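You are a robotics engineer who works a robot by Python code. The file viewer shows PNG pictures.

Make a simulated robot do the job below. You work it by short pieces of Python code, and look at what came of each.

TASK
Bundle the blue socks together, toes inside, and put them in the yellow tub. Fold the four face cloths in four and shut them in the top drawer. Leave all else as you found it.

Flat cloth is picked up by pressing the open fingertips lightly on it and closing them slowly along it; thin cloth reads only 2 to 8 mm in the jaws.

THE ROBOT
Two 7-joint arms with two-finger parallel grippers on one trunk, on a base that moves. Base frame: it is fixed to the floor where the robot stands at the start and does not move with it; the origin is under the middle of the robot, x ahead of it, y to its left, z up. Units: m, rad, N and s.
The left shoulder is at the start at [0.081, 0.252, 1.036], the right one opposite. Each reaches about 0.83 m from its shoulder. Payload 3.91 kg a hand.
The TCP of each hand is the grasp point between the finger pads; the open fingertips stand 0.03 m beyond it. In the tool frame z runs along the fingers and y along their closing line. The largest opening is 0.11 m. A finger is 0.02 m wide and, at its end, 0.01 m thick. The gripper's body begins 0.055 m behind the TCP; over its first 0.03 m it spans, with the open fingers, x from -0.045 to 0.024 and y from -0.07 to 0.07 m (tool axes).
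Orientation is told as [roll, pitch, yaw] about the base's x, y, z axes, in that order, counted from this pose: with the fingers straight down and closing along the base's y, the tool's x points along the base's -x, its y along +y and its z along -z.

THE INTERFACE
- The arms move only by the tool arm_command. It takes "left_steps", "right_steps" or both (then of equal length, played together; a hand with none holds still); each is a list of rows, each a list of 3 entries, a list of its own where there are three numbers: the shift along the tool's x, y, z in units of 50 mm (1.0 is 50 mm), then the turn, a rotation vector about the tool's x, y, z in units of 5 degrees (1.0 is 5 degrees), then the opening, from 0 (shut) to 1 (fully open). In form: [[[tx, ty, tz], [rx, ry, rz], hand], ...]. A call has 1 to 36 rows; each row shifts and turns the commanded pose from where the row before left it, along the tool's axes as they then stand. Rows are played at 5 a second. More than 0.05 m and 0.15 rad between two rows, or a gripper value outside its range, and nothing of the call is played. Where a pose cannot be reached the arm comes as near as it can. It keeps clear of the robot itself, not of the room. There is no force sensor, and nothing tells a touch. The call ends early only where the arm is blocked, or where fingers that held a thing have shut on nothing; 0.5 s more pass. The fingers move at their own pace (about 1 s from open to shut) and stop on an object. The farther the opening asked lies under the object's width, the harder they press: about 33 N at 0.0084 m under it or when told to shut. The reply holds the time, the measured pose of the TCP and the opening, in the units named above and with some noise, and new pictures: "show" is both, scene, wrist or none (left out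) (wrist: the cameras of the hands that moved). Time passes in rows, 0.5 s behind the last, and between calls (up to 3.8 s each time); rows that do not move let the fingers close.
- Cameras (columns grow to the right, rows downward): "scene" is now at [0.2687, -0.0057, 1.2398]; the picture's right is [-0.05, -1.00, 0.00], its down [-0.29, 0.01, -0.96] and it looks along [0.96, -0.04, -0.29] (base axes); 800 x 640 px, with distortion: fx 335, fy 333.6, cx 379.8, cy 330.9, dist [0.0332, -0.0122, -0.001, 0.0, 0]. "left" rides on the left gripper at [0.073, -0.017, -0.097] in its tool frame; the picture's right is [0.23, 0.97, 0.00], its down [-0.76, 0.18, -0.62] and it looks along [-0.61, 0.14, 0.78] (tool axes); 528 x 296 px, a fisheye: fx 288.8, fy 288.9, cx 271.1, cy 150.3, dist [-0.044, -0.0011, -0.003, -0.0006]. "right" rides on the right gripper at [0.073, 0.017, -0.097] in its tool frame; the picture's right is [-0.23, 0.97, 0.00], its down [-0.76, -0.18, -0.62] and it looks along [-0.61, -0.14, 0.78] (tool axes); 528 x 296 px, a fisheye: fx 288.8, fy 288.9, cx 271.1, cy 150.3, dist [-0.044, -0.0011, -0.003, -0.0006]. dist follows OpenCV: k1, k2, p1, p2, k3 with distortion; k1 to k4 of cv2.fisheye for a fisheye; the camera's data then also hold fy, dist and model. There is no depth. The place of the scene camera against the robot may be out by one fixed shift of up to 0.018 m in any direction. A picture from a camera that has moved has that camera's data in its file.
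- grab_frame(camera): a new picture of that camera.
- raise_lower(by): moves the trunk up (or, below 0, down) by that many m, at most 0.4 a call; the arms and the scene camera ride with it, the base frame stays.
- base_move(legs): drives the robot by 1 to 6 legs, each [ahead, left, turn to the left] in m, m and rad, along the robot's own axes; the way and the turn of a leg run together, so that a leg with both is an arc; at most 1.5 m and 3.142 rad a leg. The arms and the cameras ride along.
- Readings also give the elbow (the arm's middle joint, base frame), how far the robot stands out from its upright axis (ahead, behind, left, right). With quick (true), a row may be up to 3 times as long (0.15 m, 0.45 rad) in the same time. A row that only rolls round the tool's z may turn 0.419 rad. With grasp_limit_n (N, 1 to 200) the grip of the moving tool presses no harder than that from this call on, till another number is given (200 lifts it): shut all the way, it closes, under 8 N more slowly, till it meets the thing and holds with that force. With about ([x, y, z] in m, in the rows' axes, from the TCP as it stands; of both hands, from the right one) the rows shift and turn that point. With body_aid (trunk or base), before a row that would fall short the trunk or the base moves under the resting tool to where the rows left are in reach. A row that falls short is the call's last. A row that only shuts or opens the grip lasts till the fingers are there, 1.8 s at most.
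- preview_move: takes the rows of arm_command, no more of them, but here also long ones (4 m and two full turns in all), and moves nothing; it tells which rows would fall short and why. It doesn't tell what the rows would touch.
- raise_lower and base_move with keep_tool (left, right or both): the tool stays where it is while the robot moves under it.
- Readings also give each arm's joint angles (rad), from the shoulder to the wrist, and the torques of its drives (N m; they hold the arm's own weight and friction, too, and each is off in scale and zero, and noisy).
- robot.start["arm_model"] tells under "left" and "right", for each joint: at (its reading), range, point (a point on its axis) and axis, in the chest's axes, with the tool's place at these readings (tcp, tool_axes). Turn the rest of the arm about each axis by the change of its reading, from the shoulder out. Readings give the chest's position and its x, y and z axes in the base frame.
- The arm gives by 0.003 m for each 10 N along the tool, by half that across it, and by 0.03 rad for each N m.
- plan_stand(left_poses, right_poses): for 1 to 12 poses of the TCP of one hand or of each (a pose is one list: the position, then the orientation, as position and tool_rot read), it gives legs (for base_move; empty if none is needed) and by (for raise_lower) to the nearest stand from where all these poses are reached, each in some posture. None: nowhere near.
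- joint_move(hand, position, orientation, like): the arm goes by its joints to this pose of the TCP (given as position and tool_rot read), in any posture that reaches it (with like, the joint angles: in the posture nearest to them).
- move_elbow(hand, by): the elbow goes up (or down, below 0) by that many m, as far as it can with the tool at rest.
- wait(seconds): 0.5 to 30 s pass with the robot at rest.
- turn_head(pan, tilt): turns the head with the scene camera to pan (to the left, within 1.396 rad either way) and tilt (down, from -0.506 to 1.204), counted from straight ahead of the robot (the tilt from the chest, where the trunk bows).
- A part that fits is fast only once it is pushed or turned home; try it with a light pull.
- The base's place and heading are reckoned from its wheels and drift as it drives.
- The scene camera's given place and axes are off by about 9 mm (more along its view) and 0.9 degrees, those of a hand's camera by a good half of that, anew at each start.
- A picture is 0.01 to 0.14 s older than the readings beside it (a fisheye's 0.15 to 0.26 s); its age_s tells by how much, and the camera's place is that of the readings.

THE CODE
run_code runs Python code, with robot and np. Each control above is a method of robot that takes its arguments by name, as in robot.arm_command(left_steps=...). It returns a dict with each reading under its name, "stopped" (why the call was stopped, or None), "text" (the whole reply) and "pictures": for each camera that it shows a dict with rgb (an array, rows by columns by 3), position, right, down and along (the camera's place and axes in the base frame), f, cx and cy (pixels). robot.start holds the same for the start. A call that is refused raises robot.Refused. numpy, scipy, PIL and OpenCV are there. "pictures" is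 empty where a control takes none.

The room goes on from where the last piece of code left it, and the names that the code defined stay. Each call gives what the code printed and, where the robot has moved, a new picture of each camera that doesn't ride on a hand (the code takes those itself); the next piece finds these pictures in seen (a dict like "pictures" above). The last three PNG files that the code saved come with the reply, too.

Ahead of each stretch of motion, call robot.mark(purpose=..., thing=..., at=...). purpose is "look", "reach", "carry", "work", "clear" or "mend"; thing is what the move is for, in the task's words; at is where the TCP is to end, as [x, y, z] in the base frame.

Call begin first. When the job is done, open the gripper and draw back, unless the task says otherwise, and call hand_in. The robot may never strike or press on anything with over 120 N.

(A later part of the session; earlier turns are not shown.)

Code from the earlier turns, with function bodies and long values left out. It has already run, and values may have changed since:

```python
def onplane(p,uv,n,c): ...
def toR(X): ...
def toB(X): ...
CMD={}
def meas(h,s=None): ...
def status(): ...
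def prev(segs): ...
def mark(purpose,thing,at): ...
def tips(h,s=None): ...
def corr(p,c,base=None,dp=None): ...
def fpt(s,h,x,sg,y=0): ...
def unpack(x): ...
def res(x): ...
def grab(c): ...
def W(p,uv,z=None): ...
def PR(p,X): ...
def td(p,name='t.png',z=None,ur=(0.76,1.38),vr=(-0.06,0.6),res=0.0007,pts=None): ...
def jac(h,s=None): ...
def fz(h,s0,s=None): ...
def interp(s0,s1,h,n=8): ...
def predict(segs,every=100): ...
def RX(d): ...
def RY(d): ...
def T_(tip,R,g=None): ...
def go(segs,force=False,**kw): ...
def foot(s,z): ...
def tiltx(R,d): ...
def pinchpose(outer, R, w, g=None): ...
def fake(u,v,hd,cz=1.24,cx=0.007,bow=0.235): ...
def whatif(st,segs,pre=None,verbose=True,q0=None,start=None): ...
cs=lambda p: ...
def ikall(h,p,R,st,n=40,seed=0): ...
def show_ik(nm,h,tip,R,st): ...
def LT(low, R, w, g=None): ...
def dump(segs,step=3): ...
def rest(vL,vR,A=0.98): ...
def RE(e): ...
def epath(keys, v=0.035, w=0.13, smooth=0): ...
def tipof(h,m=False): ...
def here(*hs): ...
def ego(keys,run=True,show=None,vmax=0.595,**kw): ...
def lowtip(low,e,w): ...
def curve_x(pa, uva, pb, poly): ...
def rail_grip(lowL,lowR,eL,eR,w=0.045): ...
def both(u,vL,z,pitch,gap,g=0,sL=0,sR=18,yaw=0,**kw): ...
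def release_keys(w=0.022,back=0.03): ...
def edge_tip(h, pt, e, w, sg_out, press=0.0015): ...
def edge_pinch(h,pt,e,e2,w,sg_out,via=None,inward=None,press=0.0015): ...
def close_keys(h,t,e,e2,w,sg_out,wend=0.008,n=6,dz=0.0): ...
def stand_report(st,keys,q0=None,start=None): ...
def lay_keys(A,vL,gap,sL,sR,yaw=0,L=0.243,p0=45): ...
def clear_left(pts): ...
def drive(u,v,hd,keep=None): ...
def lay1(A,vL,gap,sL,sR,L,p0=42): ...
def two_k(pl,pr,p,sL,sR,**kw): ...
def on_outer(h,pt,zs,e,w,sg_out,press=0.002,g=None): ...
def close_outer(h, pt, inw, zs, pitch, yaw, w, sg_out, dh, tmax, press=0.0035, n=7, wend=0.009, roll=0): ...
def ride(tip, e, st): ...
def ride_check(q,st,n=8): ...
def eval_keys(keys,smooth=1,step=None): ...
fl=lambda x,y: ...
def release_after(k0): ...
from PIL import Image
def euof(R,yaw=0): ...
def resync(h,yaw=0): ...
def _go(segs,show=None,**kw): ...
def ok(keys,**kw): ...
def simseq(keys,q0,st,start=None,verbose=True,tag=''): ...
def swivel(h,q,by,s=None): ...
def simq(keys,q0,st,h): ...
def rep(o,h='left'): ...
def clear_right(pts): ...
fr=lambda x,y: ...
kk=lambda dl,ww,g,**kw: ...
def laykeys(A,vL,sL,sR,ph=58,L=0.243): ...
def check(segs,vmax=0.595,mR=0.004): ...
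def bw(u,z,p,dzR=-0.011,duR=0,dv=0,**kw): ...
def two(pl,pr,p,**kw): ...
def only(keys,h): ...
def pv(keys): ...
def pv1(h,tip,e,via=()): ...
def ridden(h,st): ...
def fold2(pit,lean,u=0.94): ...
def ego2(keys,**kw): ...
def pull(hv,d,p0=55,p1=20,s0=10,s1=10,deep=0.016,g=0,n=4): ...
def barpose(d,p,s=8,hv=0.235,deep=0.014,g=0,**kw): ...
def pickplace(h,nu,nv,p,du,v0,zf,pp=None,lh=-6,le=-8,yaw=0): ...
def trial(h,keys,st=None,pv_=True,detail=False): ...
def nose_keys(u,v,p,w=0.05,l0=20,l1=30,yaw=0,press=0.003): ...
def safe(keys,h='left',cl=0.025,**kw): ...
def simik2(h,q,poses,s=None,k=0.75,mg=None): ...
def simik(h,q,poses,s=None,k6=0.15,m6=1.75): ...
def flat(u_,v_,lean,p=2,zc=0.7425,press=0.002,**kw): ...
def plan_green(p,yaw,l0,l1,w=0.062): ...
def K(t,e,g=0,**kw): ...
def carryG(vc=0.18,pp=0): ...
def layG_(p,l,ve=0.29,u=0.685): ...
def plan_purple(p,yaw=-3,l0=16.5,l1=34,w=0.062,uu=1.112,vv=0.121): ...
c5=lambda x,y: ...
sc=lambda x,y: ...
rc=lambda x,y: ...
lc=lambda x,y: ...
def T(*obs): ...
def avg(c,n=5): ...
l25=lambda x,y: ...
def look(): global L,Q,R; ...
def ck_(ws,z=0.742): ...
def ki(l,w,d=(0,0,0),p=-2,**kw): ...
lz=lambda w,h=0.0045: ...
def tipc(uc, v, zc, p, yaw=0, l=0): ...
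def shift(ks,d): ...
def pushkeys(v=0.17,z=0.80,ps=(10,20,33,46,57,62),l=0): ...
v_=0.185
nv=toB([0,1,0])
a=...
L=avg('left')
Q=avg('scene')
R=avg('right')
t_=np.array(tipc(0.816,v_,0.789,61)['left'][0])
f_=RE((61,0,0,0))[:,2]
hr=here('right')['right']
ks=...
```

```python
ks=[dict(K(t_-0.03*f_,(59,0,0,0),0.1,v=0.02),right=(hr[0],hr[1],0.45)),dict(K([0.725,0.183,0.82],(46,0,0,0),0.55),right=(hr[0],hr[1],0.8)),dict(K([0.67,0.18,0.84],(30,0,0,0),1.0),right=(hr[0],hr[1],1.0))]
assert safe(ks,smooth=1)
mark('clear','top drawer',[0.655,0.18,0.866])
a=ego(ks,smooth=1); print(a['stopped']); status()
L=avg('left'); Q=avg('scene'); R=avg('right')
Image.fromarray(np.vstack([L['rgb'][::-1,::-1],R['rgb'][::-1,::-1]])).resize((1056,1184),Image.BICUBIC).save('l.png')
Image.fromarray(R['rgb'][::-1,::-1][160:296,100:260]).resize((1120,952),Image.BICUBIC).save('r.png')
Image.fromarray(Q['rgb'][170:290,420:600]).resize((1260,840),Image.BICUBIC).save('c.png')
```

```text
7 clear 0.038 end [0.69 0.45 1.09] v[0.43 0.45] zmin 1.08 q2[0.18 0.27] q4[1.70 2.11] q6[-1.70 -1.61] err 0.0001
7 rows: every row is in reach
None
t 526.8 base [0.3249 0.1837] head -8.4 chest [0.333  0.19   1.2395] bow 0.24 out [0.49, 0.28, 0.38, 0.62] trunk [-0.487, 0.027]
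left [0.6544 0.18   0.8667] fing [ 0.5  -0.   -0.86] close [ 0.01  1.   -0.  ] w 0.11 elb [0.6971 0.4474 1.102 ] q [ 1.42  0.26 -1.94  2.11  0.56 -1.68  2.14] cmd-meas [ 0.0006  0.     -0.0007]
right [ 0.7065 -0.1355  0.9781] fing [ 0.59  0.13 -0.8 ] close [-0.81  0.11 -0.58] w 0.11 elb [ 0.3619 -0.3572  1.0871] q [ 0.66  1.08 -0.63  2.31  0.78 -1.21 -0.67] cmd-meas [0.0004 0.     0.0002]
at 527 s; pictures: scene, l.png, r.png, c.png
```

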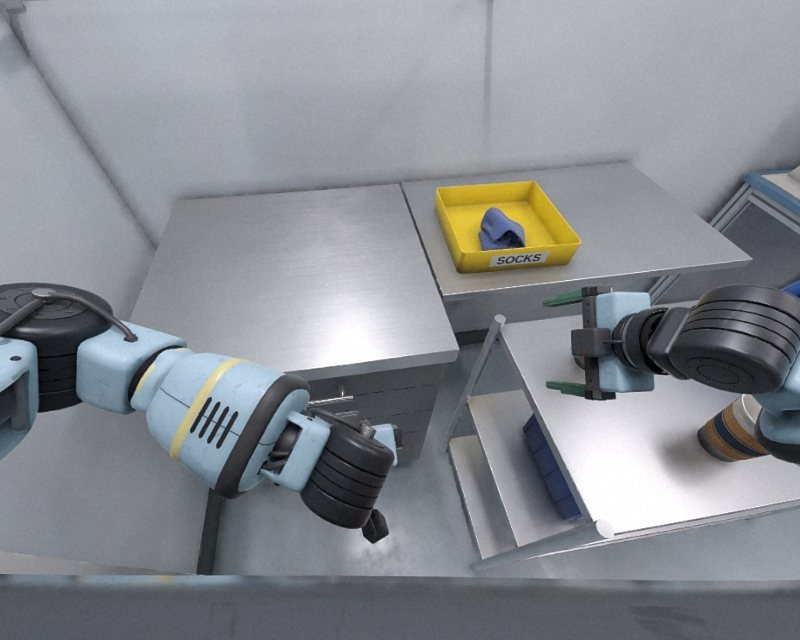

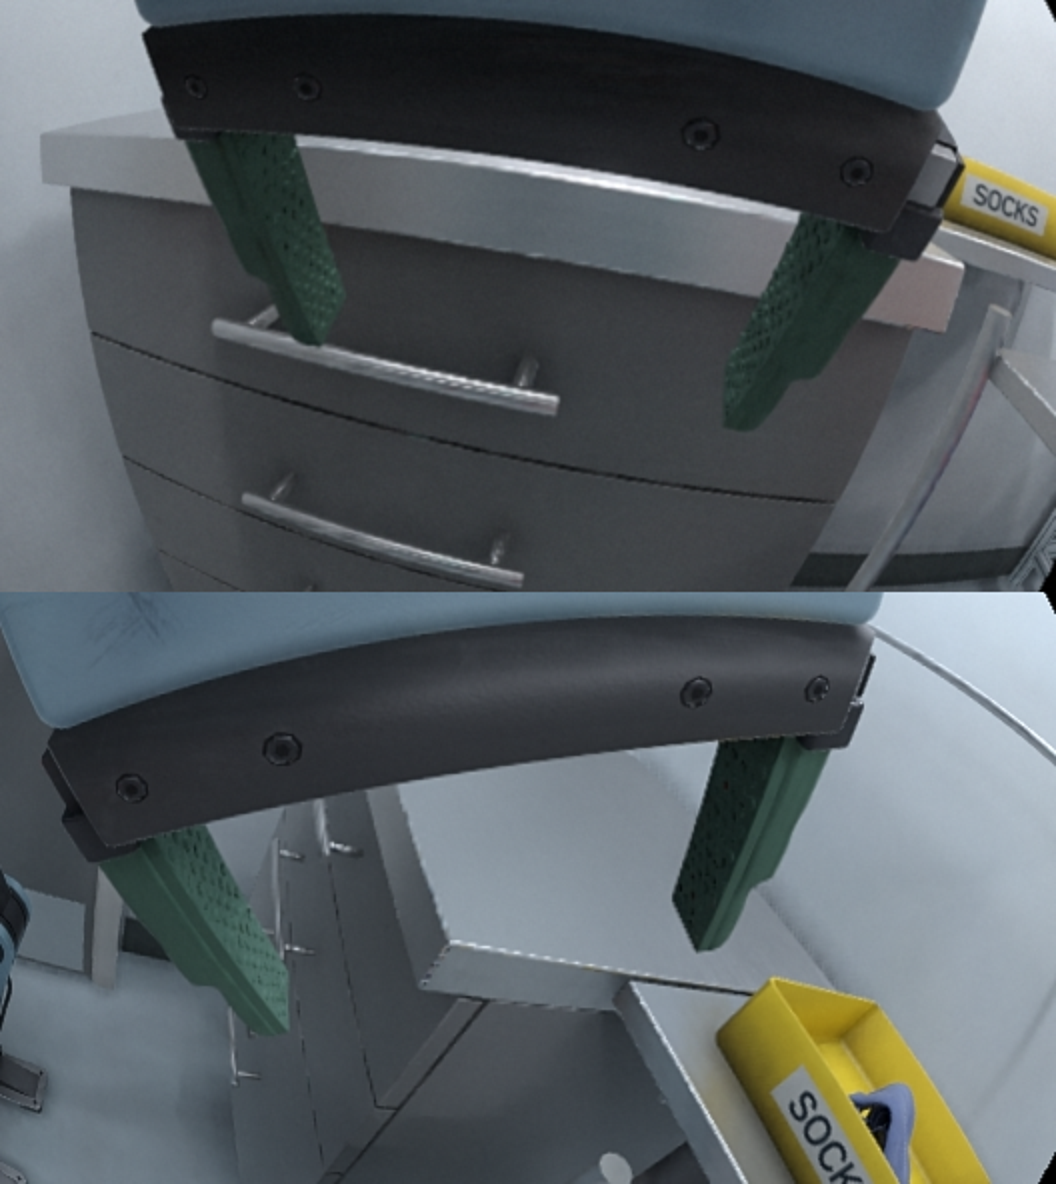

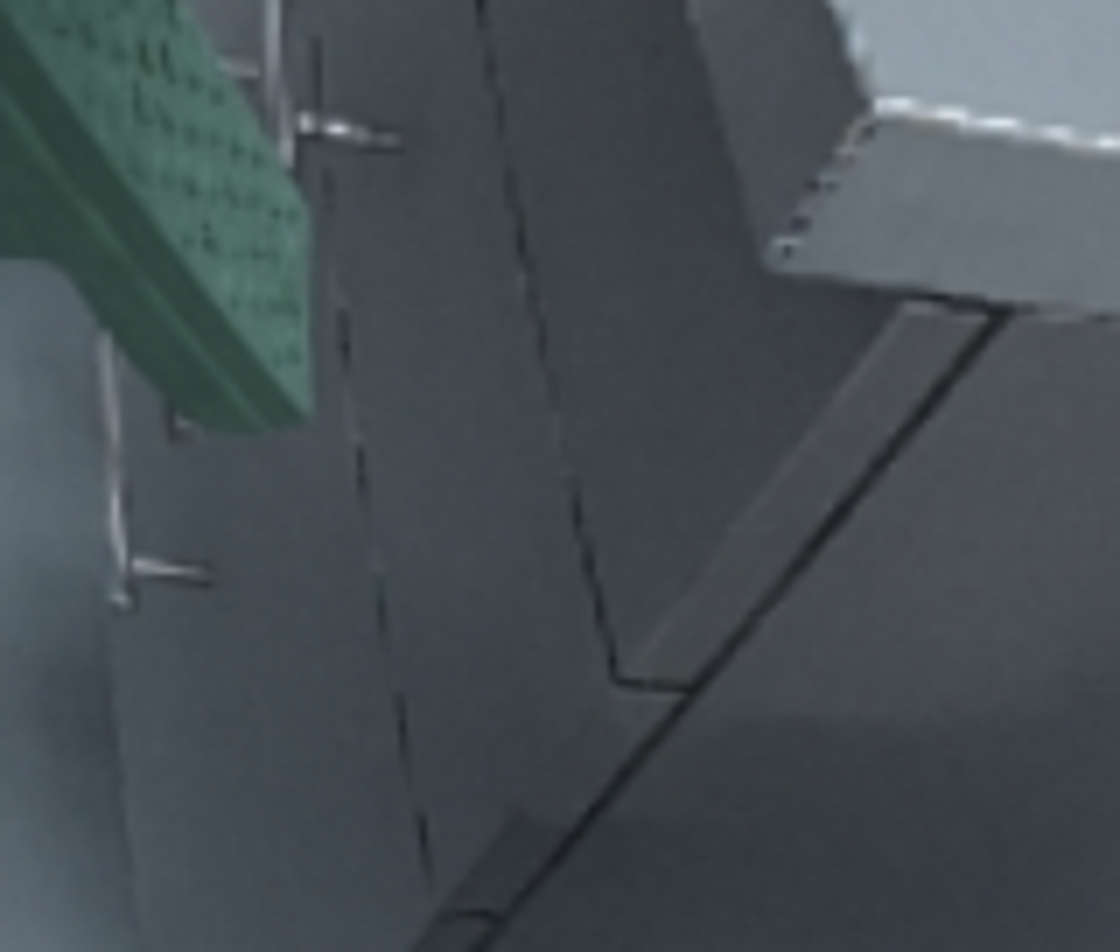

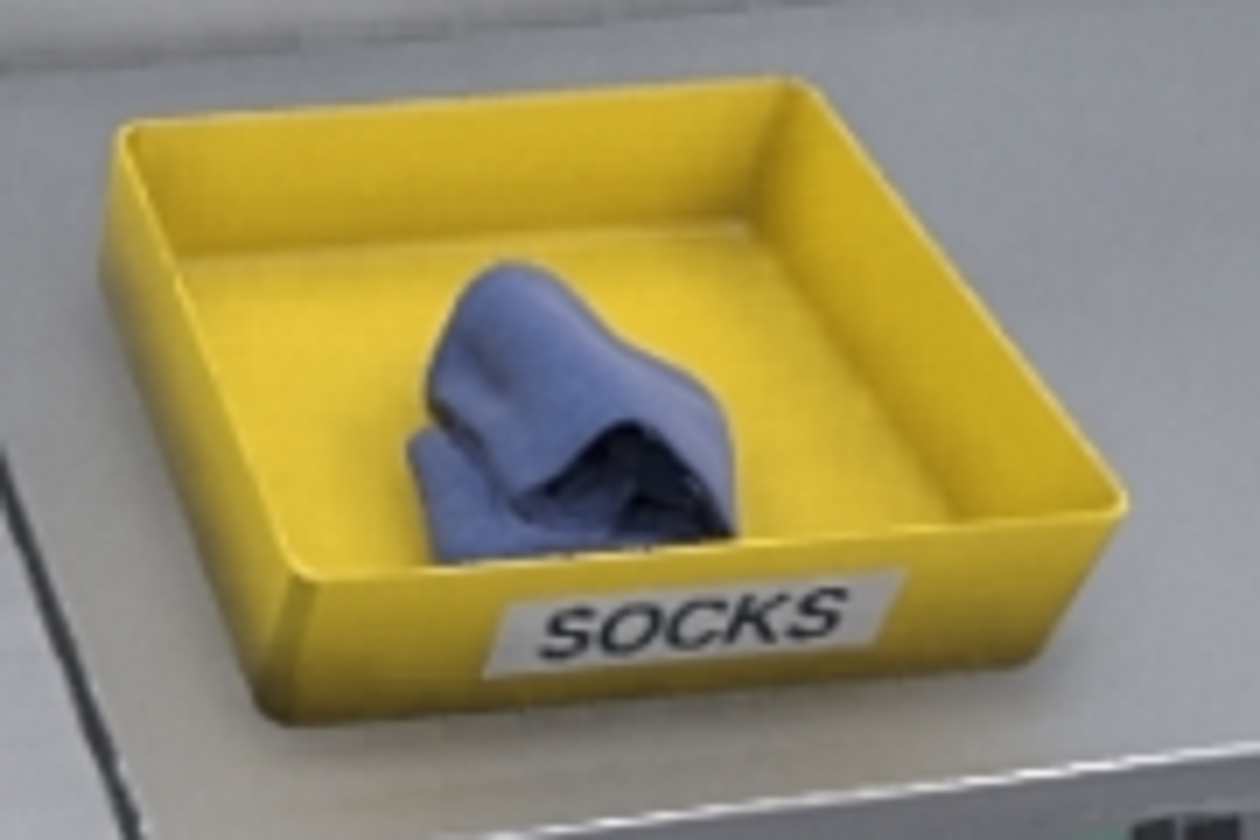

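Request:
hand_in()

```text
Handed in.
```

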